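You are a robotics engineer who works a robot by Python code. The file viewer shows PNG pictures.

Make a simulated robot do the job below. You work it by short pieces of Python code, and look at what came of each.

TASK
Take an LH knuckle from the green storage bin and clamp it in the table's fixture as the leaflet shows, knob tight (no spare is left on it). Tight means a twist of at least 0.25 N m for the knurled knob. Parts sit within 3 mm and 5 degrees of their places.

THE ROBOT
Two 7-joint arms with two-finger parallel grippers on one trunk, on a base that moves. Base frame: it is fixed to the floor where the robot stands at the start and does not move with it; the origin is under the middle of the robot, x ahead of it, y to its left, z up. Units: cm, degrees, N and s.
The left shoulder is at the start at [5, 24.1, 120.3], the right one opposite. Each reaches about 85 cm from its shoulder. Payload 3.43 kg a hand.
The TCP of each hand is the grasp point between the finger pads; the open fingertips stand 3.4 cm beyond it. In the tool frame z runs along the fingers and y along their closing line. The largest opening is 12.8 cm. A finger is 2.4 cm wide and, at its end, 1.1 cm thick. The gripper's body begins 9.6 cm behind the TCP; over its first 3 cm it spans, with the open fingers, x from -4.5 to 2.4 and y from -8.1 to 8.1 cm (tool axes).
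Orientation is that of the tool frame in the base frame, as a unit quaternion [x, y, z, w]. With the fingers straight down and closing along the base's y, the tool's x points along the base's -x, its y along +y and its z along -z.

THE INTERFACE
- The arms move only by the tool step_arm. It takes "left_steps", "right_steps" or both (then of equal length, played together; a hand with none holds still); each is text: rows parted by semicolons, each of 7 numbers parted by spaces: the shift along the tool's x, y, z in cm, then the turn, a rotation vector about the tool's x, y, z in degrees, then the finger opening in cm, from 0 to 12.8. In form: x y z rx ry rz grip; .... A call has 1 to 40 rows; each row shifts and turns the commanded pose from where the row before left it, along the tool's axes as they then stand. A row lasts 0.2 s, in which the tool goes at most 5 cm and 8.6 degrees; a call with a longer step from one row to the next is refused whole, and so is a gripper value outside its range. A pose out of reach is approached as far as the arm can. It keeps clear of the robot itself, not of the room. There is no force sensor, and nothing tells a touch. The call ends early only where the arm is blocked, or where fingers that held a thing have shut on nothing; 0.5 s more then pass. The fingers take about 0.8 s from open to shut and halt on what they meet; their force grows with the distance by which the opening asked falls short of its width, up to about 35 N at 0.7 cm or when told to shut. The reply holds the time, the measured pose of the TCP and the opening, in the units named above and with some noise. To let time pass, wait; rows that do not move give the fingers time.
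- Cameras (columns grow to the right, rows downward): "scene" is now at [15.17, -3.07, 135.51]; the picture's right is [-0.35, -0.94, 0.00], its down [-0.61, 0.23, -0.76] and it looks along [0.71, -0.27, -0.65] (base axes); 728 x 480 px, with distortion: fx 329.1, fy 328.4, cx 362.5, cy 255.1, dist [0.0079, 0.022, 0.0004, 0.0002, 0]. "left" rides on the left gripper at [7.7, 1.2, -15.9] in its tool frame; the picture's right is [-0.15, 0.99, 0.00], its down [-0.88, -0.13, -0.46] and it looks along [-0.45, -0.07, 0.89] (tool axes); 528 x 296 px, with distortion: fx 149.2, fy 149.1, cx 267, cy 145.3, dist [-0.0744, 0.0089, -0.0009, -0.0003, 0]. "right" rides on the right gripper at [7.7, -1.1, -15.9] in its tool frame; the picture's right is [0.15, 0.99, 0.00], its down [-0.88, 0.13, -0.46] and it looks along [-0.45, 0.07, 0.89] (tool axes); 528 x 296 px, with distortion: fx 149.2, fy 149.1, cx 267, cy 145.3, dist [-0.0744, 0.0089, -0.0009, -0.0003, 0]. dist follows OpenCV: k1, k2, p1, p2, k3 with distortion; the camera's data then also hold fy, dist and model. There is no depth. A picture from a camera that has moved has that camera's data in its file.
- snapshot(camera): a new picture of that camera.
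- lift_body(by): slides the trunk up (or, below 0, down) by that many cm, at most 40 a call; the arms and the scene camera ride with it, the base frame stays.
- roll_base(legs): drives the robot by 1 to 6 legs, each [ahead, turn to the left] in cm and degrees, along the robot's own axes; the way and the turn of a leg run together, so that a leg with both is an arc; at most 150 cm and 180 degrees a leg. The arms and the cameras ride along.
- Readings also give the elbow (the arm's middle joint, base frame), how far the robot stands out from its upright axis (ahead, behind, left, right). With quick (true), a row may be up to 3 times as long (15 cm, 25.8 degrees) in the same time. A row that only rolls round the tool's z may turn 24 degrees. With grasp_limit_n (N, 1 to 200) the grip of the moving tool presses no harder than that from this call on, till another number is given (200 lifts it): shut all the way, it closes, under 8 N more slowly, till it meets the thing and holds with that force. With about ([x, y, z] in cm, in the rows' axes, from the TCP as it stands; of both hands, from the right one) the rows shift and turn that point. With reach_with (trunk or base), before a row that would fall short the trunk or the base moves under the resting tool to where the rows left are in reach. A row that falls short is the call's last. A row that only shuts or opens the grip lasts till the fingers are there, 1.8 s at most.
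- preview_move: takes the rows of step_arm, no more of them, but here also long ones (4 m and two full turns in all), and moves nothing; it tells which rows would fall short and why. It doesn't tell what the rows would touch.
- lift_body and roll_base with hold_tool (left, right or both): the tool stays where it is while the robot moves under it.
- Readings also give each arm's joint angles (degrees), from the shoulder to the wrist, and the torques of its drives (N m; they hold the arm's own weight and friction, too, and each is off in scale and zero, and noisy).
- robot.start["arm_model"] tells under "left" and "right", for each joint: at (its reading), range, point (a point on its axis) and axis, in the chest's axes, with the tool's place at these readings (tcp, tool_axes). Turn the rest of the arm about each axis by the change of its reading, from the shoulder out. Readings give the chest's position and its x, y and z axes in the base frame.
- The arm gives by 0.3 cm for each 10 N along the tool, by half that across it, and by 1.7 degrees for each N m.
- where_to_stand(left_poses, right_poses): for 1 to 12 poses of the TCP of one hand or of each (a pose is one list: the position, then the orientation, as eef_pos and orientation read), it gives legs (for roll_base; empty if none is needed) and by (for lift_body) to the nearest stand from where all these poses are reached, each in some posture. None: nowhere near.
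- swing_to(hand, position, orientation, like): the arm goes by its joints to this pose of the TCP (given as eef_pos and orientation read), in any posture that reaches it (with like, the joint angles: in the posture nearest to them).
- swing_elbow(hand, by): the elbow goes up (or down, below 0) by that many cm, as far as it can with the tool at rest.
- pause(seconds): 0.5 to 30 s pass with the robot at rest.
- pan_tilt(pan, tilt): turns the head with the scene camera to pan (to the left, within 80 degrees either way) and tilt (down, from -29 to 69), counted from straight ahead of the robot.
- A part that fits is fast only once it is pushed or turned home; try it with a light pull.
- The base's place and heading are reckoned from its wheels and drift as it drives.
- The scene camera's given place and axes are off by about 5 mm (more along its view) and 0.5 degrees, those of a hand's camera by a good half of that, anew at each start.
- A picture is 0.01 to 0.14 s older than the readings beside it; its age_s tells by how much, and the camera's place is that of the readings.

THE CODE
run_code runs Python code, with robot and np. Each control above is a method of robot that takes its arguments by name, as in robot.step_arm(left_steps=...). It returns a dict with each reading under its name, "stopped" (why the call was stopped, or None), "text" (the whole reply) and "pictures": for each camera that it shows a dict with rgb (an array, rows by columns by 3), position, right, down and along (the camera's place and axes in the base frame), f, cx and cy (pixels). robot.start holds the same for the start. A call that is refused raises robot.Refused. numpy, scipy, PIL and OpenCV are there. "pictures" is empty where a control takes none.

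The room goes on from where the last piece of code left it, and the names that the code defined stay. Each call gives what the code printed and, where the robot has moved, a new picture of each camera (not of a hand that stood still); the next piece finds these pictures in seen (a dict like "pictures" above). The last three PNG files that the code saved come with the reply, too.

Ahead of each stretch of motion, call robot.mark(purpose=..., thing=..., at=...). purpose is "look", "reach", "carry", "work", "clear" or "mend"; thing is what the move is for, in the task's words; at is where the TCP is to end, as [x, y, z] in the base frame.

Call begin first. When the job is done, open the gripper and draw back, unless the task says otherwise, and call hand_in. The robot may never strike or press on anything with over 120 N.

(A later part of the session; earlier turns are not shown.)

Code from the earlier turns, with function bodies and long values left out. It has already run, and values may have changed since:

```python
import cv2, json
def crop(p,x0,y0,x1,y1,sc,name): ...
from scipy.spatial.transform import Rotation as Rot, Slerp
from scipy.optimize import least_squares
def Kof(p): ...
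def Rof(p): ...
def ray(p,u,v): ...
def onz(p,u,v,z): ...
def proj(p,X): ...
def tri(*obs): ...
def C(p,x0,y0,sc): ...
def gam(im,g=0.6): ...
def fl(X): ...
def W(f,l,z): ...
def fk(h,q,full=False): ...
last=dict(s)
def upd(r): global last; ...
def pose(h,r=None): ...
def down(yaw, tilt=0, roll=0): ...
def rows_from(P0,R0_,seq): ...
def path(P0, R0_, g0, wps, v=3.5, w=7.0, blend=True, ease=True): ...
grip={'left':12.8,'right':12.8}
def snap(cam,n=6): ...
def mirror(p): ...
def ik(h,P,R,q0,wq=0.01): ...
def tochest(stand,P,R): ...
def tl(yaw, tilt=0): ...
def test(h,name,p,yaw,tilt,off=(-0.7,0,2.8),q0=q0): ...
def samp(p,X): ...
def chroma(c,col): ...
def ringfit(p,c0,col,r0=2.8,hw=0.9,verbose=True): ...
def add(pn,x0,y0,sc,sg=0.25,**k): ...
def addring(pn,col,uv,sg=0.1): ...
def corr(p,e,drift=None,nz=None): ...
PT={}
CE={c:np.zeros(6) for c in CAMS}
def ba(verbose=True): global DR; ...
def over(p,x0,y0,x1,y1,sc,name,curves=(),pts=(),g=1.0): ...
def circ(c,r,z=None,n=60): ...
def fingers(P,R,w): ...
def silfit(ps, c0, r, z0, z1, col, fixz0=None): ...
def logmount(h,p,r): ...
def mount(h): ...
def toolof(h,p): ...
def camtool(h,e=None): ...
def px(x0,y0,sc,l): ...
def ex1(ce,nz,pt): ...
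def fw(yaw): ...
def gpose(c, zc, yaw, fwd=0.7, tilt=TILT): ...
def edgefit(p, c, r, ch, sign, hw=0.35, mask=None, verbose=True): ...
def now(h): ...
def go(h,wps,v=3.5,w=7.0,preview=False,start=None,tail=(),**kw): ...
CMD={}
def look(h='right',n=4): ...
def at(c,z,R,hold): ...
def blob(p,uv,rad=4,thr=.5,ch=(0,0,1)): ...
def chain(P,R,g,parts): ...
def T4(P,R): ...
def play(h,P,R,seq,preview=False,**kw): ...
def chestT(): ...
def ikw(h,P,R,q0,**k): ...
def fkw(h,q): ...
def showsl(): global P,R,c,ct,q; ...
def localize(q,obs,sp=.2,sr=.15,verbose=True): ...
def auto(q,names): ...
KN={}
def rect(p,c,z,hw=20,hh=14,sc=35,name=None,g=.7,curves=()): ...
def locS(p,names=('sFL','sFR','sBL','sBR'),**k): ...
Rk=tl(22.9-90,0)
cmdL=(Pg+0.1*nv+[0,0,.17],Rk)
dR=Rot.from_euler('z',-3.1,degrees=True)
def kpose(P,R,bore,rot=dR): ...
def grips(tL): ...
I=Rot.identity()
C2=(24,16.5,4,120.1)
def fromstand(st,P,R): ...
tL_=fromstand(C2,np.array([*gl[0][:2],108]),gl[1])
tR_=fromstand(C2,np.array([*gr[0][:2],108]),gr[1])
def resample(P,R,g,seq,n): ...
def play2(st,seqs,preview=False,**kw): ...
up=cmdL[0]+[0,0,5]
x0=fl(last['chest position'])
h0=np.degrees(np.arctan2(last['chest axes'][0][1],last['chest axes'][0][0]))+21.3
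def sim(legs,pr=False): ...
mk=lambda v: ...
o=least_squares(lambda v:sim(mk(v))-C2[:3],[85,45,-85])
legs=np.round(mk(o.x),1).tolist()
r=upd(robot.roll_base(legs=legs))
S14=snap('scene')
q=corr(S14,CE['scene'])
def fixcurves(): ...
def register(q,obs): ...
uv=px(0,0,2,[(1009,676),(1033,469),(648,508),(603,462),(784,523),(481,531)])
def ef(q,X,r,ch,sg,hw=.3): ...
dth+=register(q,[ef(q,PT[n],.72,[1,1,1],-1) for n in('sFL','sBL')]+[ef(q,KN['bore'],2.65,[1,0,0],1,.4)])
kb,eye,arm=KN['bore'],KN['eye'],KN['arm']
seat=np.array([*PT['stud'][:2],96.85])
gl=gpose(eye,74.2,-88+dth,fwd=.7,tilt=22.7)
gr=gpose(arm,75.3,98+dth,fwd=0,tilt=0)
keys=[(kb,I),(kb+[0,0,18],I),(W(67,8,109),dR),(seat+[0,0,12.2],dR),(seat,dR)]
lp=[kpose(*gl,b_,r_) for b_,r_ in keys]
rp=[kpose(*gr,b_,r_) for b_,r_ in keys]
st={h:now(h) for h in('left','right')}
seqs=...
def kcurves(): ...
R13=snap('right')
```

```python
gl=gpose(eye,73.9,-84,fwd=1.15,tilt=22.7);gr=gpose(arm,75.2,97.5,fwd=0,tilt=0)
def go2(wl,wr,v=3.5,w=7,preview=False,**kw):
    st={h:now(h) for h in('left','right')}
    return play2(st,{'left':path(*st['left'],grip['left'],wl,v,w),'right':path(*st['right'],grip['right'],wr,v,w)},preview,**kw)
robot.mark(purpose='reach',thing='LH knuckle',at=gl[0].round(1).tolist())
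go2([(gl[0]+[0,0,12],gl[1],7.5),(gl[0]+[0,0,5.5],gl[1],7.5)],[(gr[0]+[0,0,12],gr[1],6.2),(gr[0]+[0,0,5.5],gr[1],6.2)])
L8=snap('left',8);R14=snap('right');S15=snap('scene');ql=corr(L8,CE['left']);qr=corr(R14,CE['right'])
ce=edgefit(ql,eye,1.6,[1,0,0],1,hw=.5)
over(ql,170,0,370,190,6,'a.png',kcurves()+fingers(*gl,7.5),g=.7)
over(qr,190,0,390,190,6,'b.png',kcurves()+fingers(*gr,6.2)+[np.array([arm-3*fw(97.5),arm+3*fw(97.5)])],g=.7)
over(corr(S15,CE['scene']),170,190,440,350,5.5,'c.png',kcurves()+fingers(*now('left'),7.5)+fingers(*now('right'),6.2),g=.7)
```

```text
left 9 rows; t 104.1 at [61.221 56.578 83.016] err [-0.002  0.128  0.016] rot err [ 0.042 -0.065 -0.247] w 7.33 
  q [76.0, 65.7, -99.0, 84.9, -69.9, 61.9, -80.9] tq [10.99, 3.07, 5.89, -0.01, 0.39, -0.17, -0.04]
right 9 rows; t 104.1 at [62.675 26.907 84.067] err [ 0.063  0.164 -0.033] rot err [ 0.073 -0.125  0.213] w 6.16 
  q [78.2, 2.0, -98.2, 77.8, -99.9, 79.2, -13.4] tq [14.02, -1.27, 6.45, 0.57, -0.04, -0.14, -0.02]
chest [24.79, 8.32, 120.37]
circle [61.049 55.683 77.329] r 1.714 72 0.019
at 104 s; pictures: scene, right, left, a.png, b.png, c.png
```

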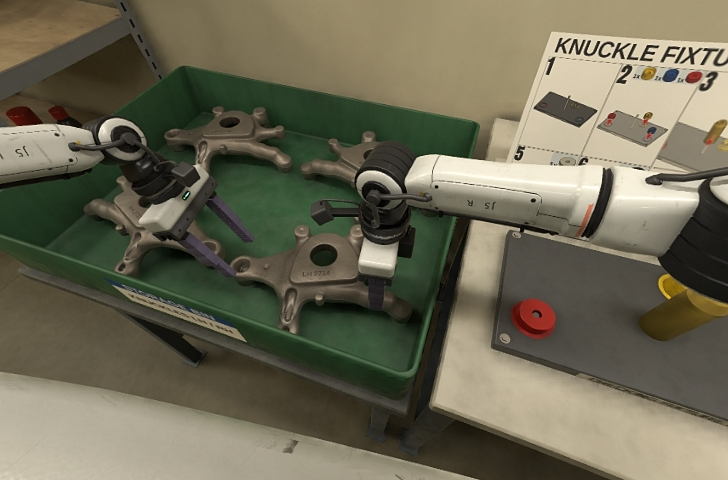

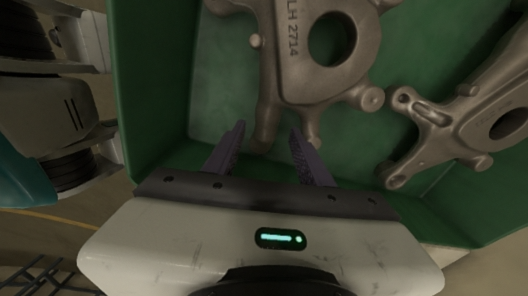

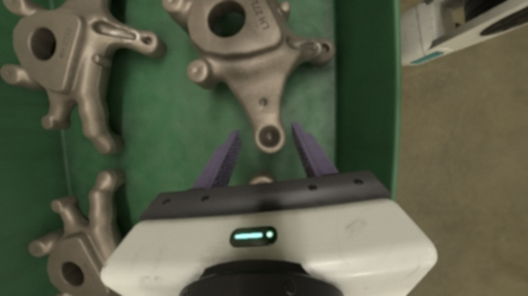

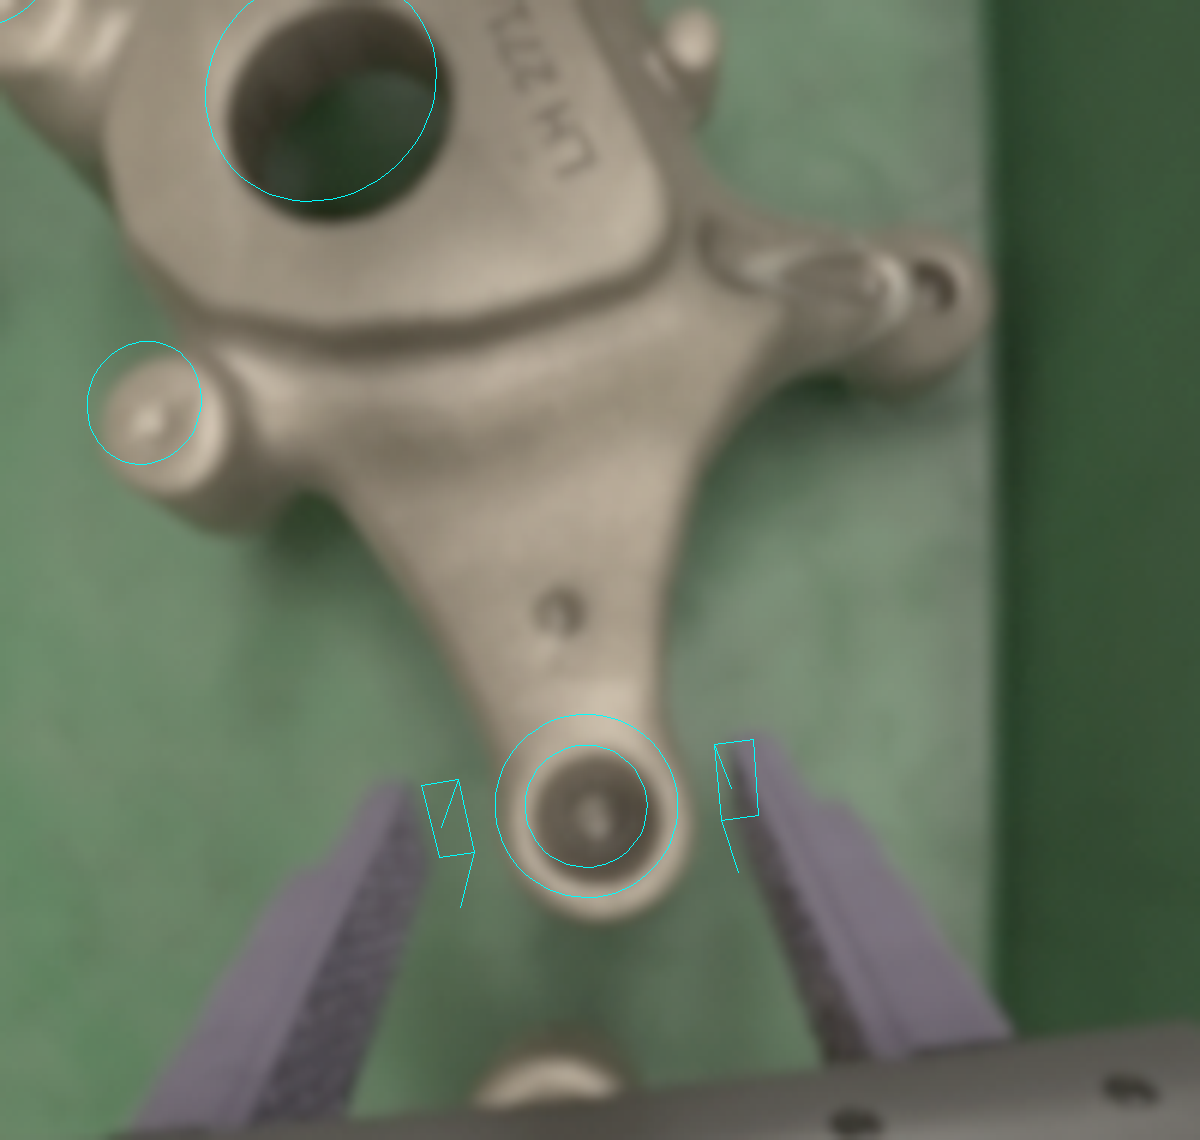

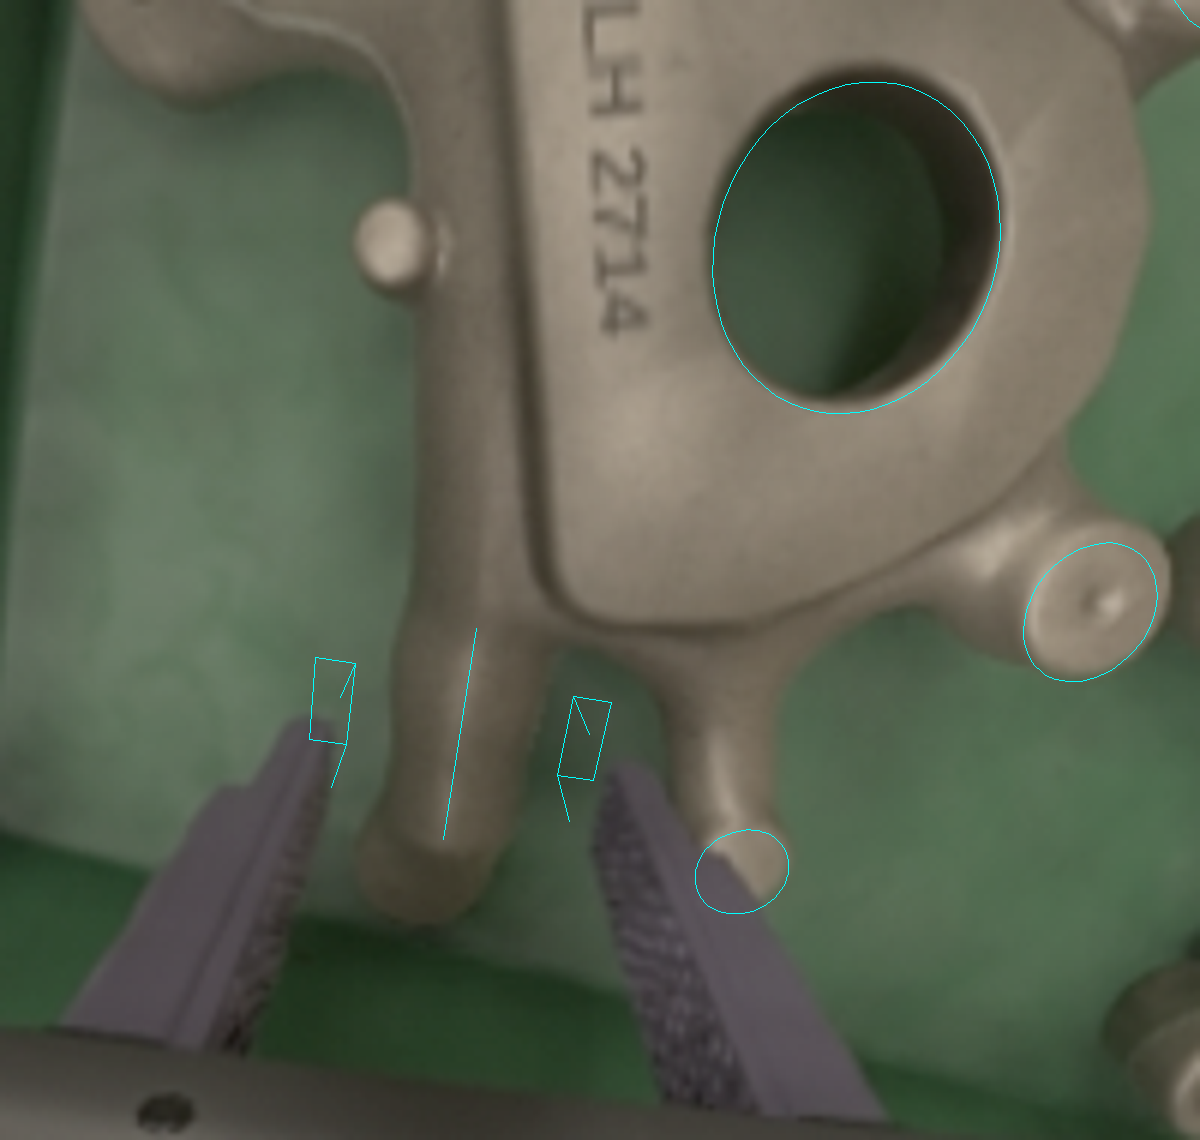

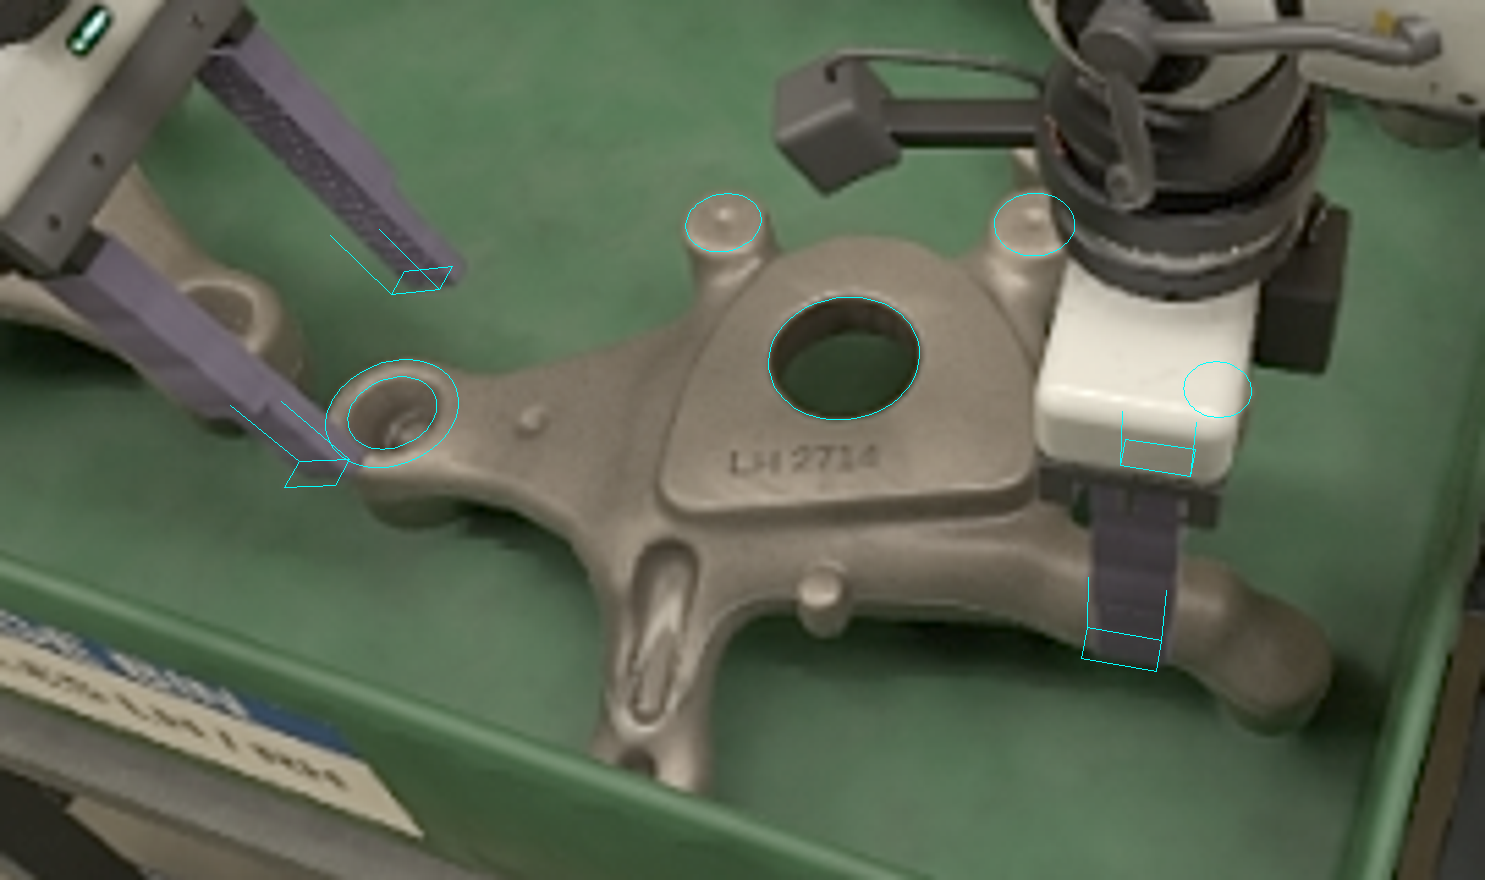

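```python
gl=gpose(ce,73.95,-84,fwd=1.15,tilt=22.7);gr=gpose(arm+W(-.05,0,0),75.25,97.5,fwd=0,tilt=0)
go2([(*gl,7.0)],[(*gr,5.9)],v=1.6)
def views(tag=''):
    global ql,qr,qs
    ql=look('left',8);qr=look('right');qs=look('scene')
views()
over(ql,170,0,370,190,5,'a.png',kcurves(),g=.7)
over(qr,190,0,420,190,5,'b.png',kcurves()+[np.array([arm-3*fw(97.5),arm+3*fw(97.5)])],g=.7)
over(qs,170,190,440,350,5.5,'c.png',kcurves(),g=.7)
c=edgefit(ql,ce,1.7,[1,0,0],1,hw=.5);P,R=now('left');print(R.inv().apply(c-P))
```

```text
left 5 rows; t 105.4 at [60.961 56.634 77.432] err [ 0.033 -0.192 -0.117] rot err [-0.118 -0.056 -0.154] w 7.04 
  q [69.2, 62.0, -99.4, 79.1, -69.0, 56.2, -85.4] tq [11.17, 4.16, 5.12, -0.09, 0.37, -0.02, -0.01]
right 5 rows; t 105.4 at [62.323 26.579 78.748] err [-0.238 -0.164  0.098] rot err [-0.032 -0.074 -0.104] w 5.9 
  q [73.2, 0.7, -101.5, 73.6, -103.3, 74.5, -14.3] tq [14.12, -1.78, 5.87, 1.48, -0.04, -0.1, 0.07]
chest [24.81, 8.32, 120.36]
circle [61.103 55.624 77.329] r 1.732 72 0.018
[ 0.9   -0.038  0.491]
at 105 s; pictures: scene, right, left, a.png, b.png, c.png
```

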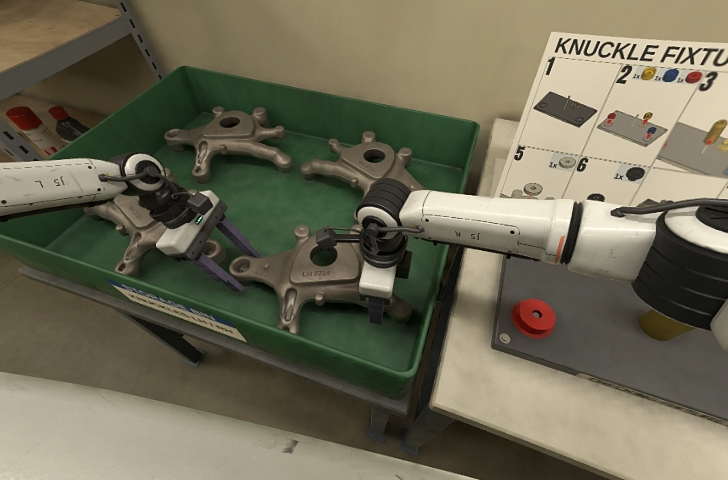

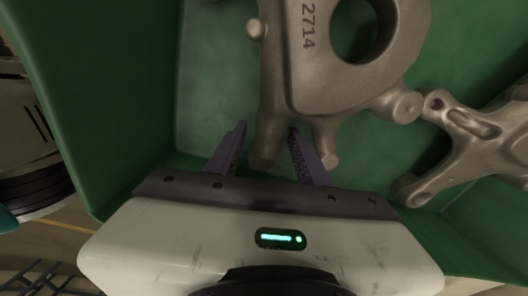

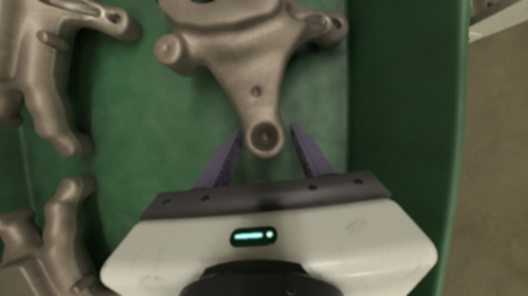

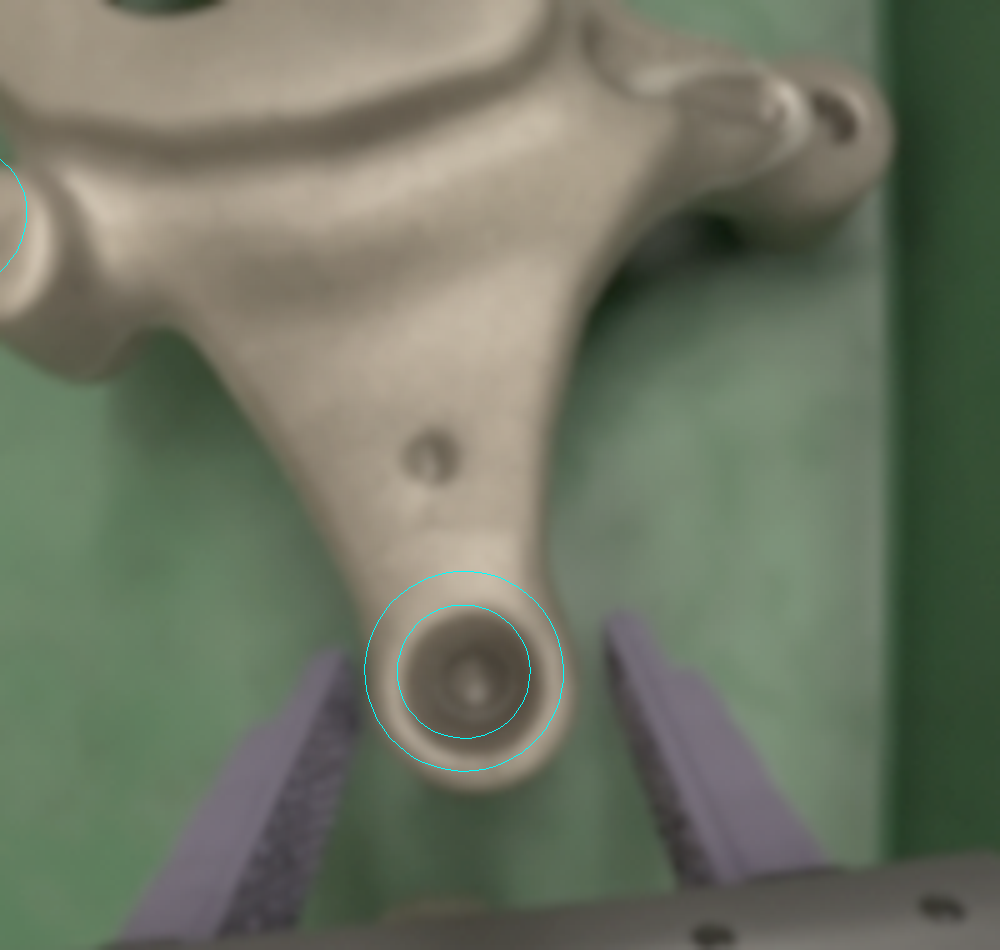

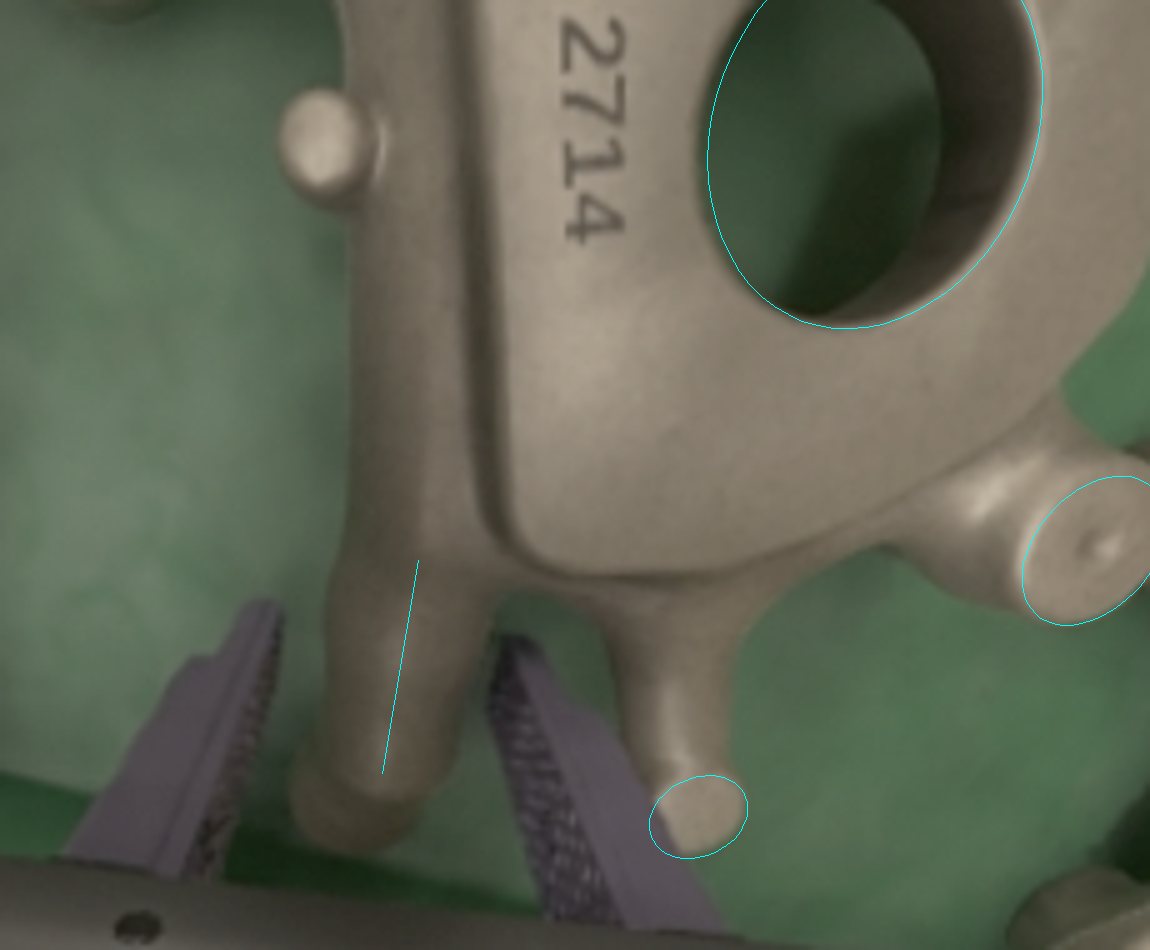

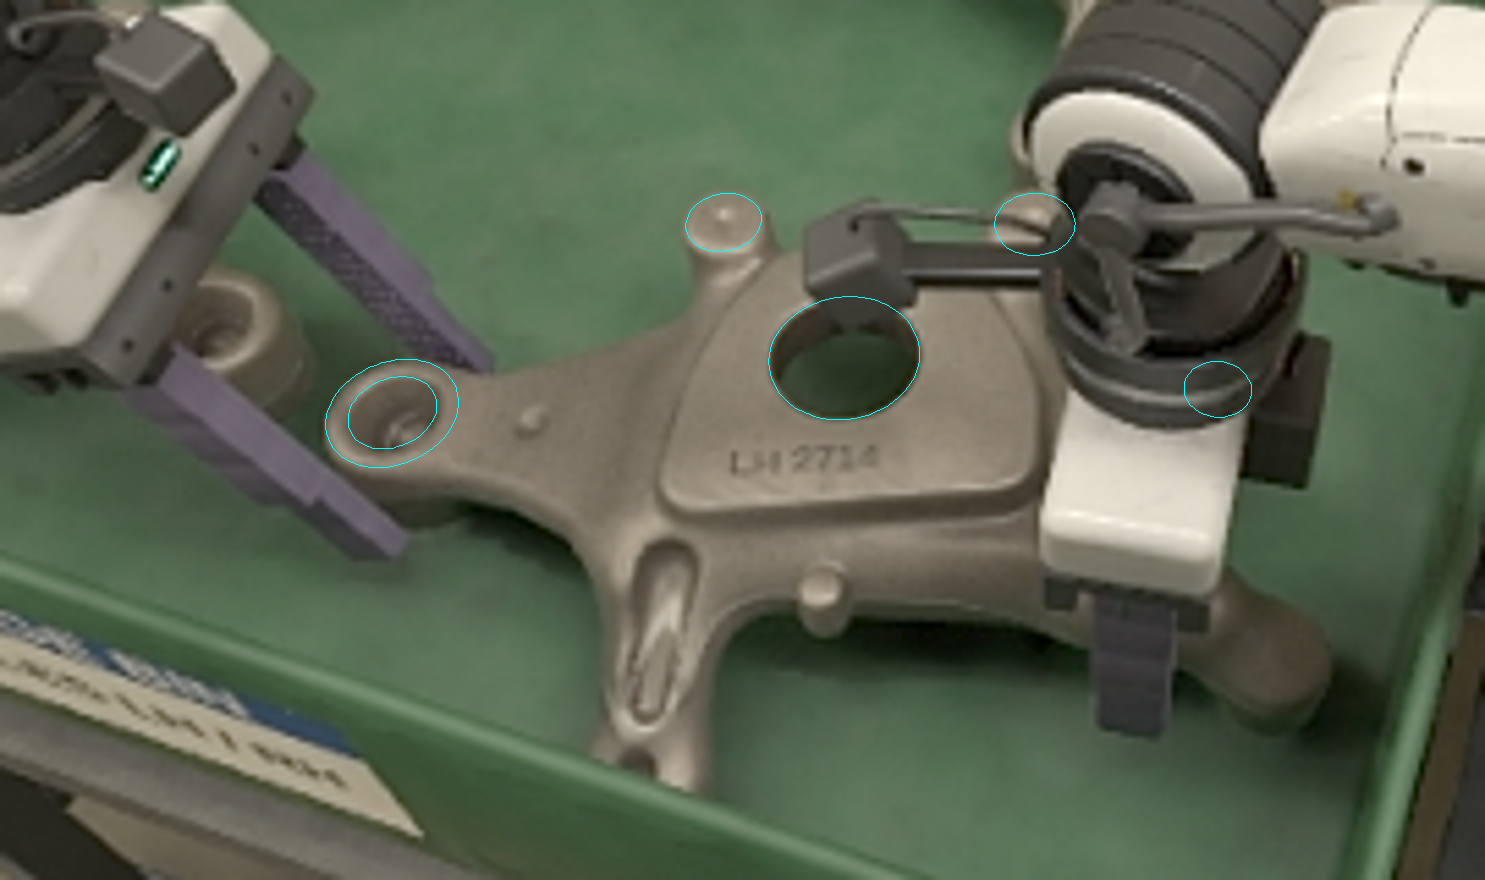

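```python
ql0,qr0,qs0=ql,qr,qs
st={h:now(h) for h in('left','right')}
PL,RL=st['left'];PR,RR=st['right'];PR2=PR+W(.22,0,0)
play2(st,{'left':[(PL,RL,6.2),(PL,RL,0.)],'right':[(PR2,RR,4.9),(PR2,RR,0.)]})
views()
over(ql,130,0,370,190,5,'a.png',kcurves(),g=.7)
over(qr,190,0,430,190,5,'b.png',kcurves(),g=.7)
over(qs,170,190,440,350,5.5,'c.png',kcurves(),g=.7)
edgefit(qs0,kb,2.65,[1,0,0],1,hw=.4);edgefit(qs,kb,2.65,[1,0,0],1,hw=.4);edgefit(qr,kb,2.65,[1,0,0],1,hw=.4,mask=lambda a:np.abs((a-90+180)%360-180)>60)
```

```text
left 2 rows; t 106.5 at [60.976 56.666 77.443] err [0.015 0.032 0.011] rot err [ 0.002 -0.03   0.286] w 5.17 
  q [69.1, 62.1, -99.3, 79.1, -69.0, 56.1, -85.2] tq [10.51, 3.57, 5.08, 0.3, 0.51, 0.12, -0.06]
right 2 rows; t 106.5 at [62.522 26.553 78.739] err [-0.021 -0.026 -0.009] rot err [-0.061  0.193  0.015] w 4.22 
  q [73.2, 0.6, -101.4, 73.0, -103.0, 74.5, -15.0] tq [14.79, -1.44, 6.47, 0.53, -0.41, -0.48, 0.0]
chest [24.78, 8.32, 120.36]
circle [66.56  38.972 81.12 ] r 2.652 59 0.012
circle [66.57 38.98 81.12] r 2.653 60 0.012
circle [66.484 39.048 81.12 ] r 2.693 46 0.011
at 107 s; pictures: scene, right, left, a.png, b.png, c.png
```

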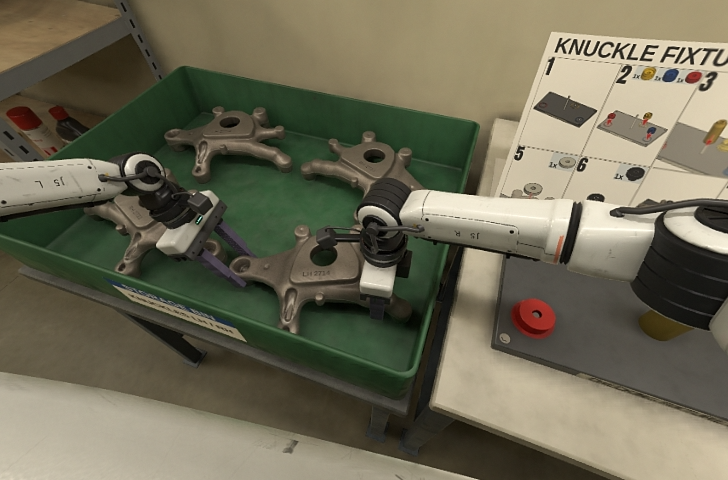

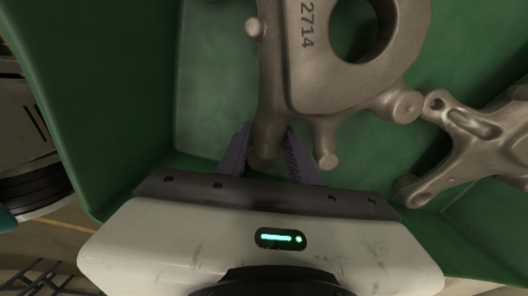

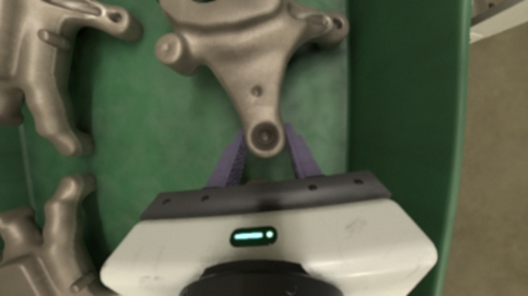

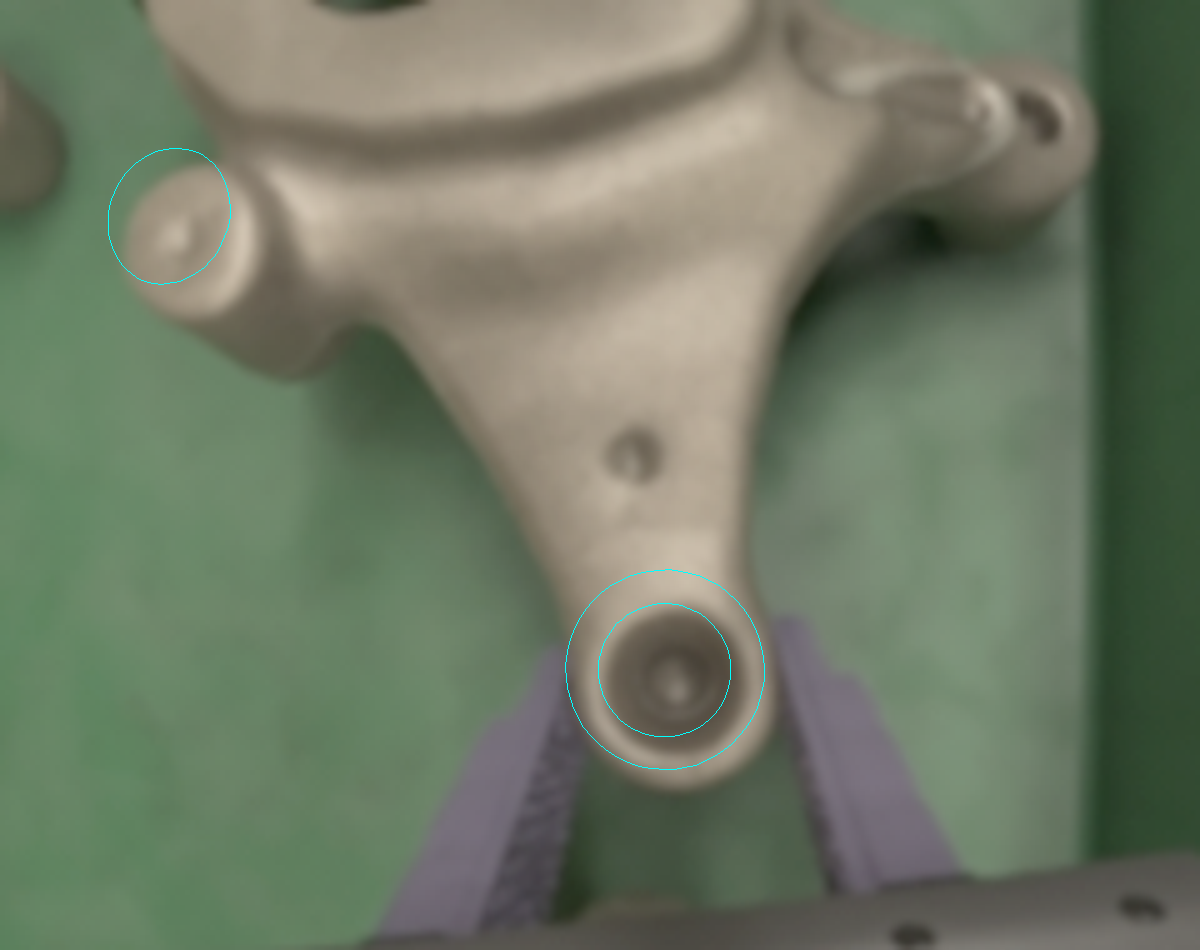

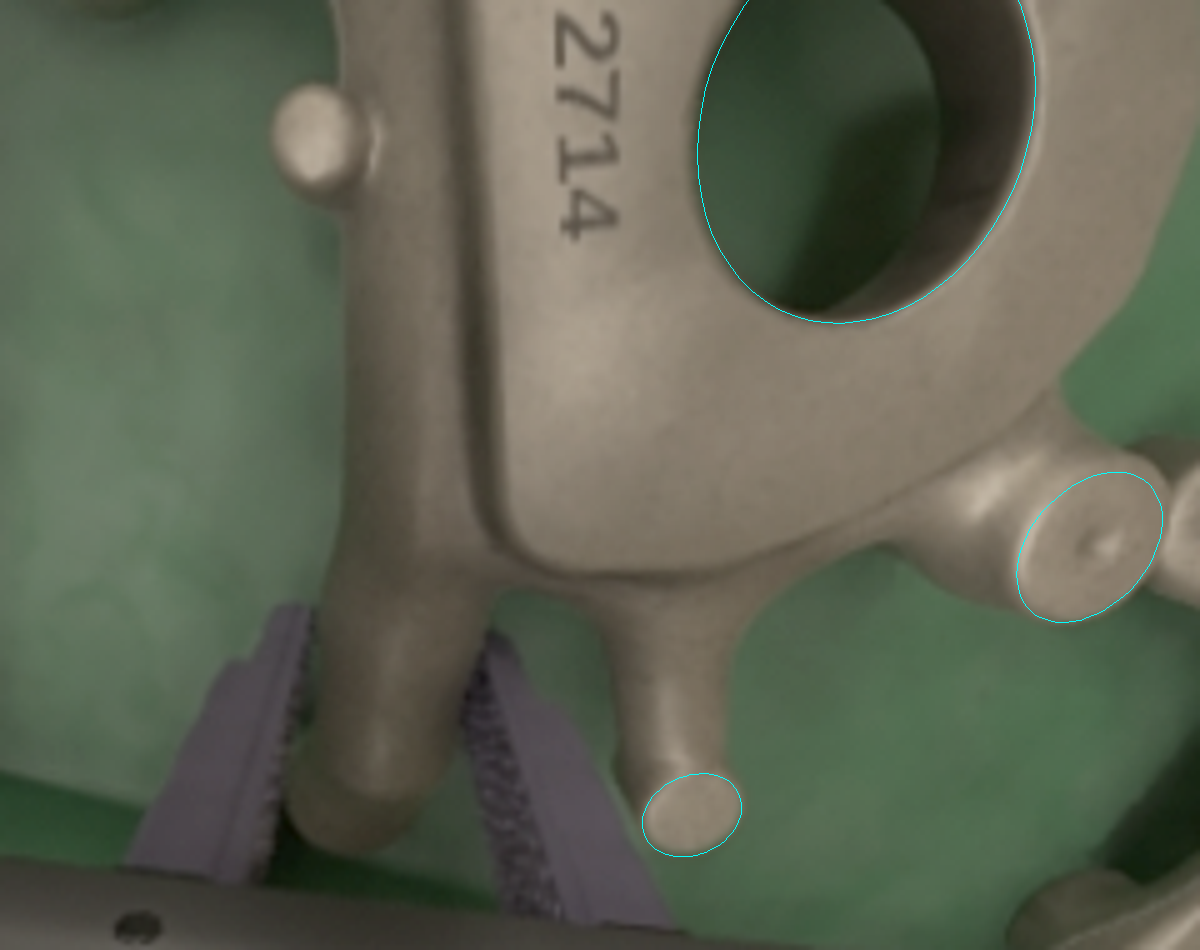

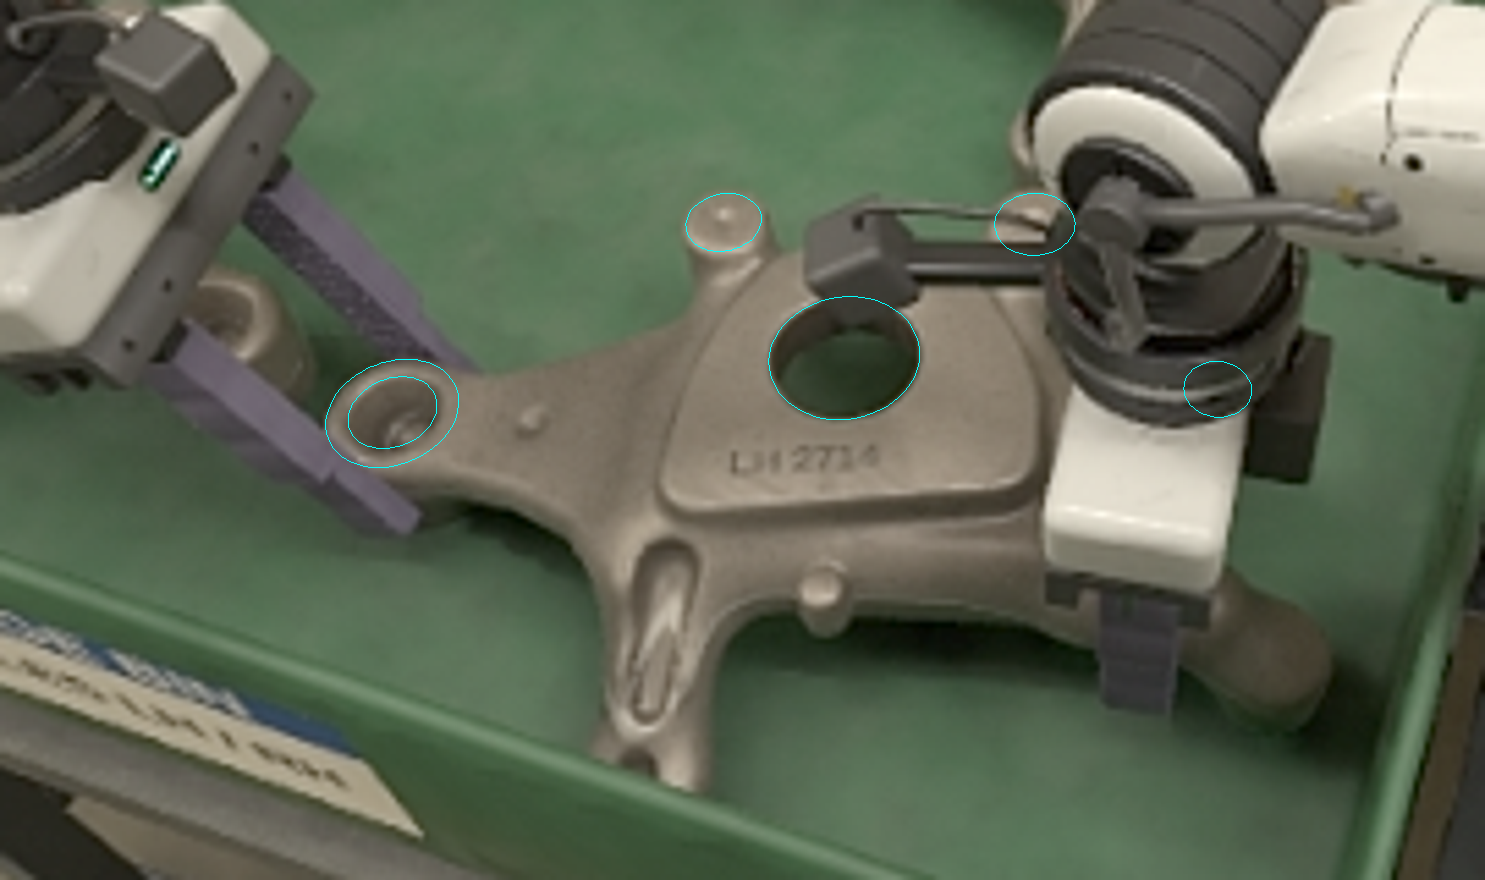

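```python
G={h:now(h) for h in('left','right')};KC=(kb.copy(),I);qlG,qrG=ql,qr;KN0={k:v.copy() for k,v in KN.items()}
def carry(wps,v=3.0,w=5,preview=False,seq=None,**kw):
    global KC
    seq=seq or path(*KC,0,[(p_,r_,0) for p_,r_ in wps],v,w)
    st={h:kpose(*G[h],*KC) for h in G};seqs={h:[(*kpose(*G[h],p_,r_),0.) for p_,r_,_ in seq] for h in G}
    r=play2(st,seqs,preview,**kw)
    if not preview: KC=seq[-1][:2]
    return r
def kfrom(h):
    P,R=now(h);Rr=R*G[h][1].inv();return P+Rr.apply(kb-G[h][0]),Rr
def slip(p0,p1,pts,hw=11):
    out=[]
    for u,v in pts:
        g=lambda p:cv2.cvtColor(np.asarray(p['rgb']),cv2.COLOR_RGB2GRAY).astype(np.float32)
        up=lambda x:cv2.resize(x,None,fx=8,fy=8,interpolation=cv2.INTER_CUBIC)
        a=up(g(p0)[v-hw:v+hw,u-hw:u+hw]);b=up(g(p1)[v-hw-6:v+hw+6,u-hw-6:u+hw+6]);m=cv2.matchTemplate(b,a,cv2.TM_CCOEFF_NORMED);_,mx,_,loc=cv2.minMaxLoc(m)
        out.append((loc[0]/8-6,loc[1]/8-6,round(mx,2)))
    return out
def kcv(b_,r_): return [b_+r_.apply(c-kb) for c in kcurves()]
robot.mark(purpose='carry',thing='LH knuckle',at=kpose(*G['right'],seat,dR)[0].round(1).tolist())
carry([(kb+[0,0,4],I)],v=1.3)
views()
for h in G: b_,r_=kfrom(h);print(h,fl(b_),fl(r_.as_rotvec(degrees=True)))
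print(slip(qlG,ql,[(264,136),(257,91),(168,48)]),slip(qrG,qr,[(307,28),(409,108),(254,27)]))
over(ql,130,0,370,190,5,'a.png',kcv(*kfrom('left')),g=.7)
over(qr,190,0,430,190,5,'b.png',kcv(*kfrom('right')),g=.7)
over(qs,170,180,440,340,5.5,'c.png',kcv(*KC),g=.7)
```

```text
left 5 rows; t 108.0 at [60.759 56.759 81.228] err [-0.217  0.093 -0.215] rot err [0.141 1.088 0.115] w 5.16 
  q [73.2, 65.3, -98.1, 84.0, -70.4, 61.1, -81.1] tq [16.66, 4.16, 10.65, -0.42, 1.14, 0.02, -0.27]
right 5 rows; t 108.0 at [62.501 26.628 82.345] err [-0.021  0.074 -0.394] rot err [0.297 1.066 0.475] w 4.22 
  q [76.6, 2.0, -98.8, 76.5, -99.8, 78.0, -14.8] tq [22.0, -0.65, 10.71, 0.67, -0.57, 0.94, 0.2]
chest [25.07, 8.32, 120.14]
left [66.451 39.115 84.754] [0.141 1.088 0.115]
right [66.484 39.115 84.716] [0.297 1.066 0.475]
[(0.0, -0.125, 0.99), (-0.375, 0.125, 1.0), (-0.5, 0.875, 0.99)] [(-0.25, -0.125, 0.99), (-0.125, -0.125, 0.98), (-0.125, 0.125, 1.0)]
at 108 s; pictures: scene, right, left, a.png, b.png, c.png
```

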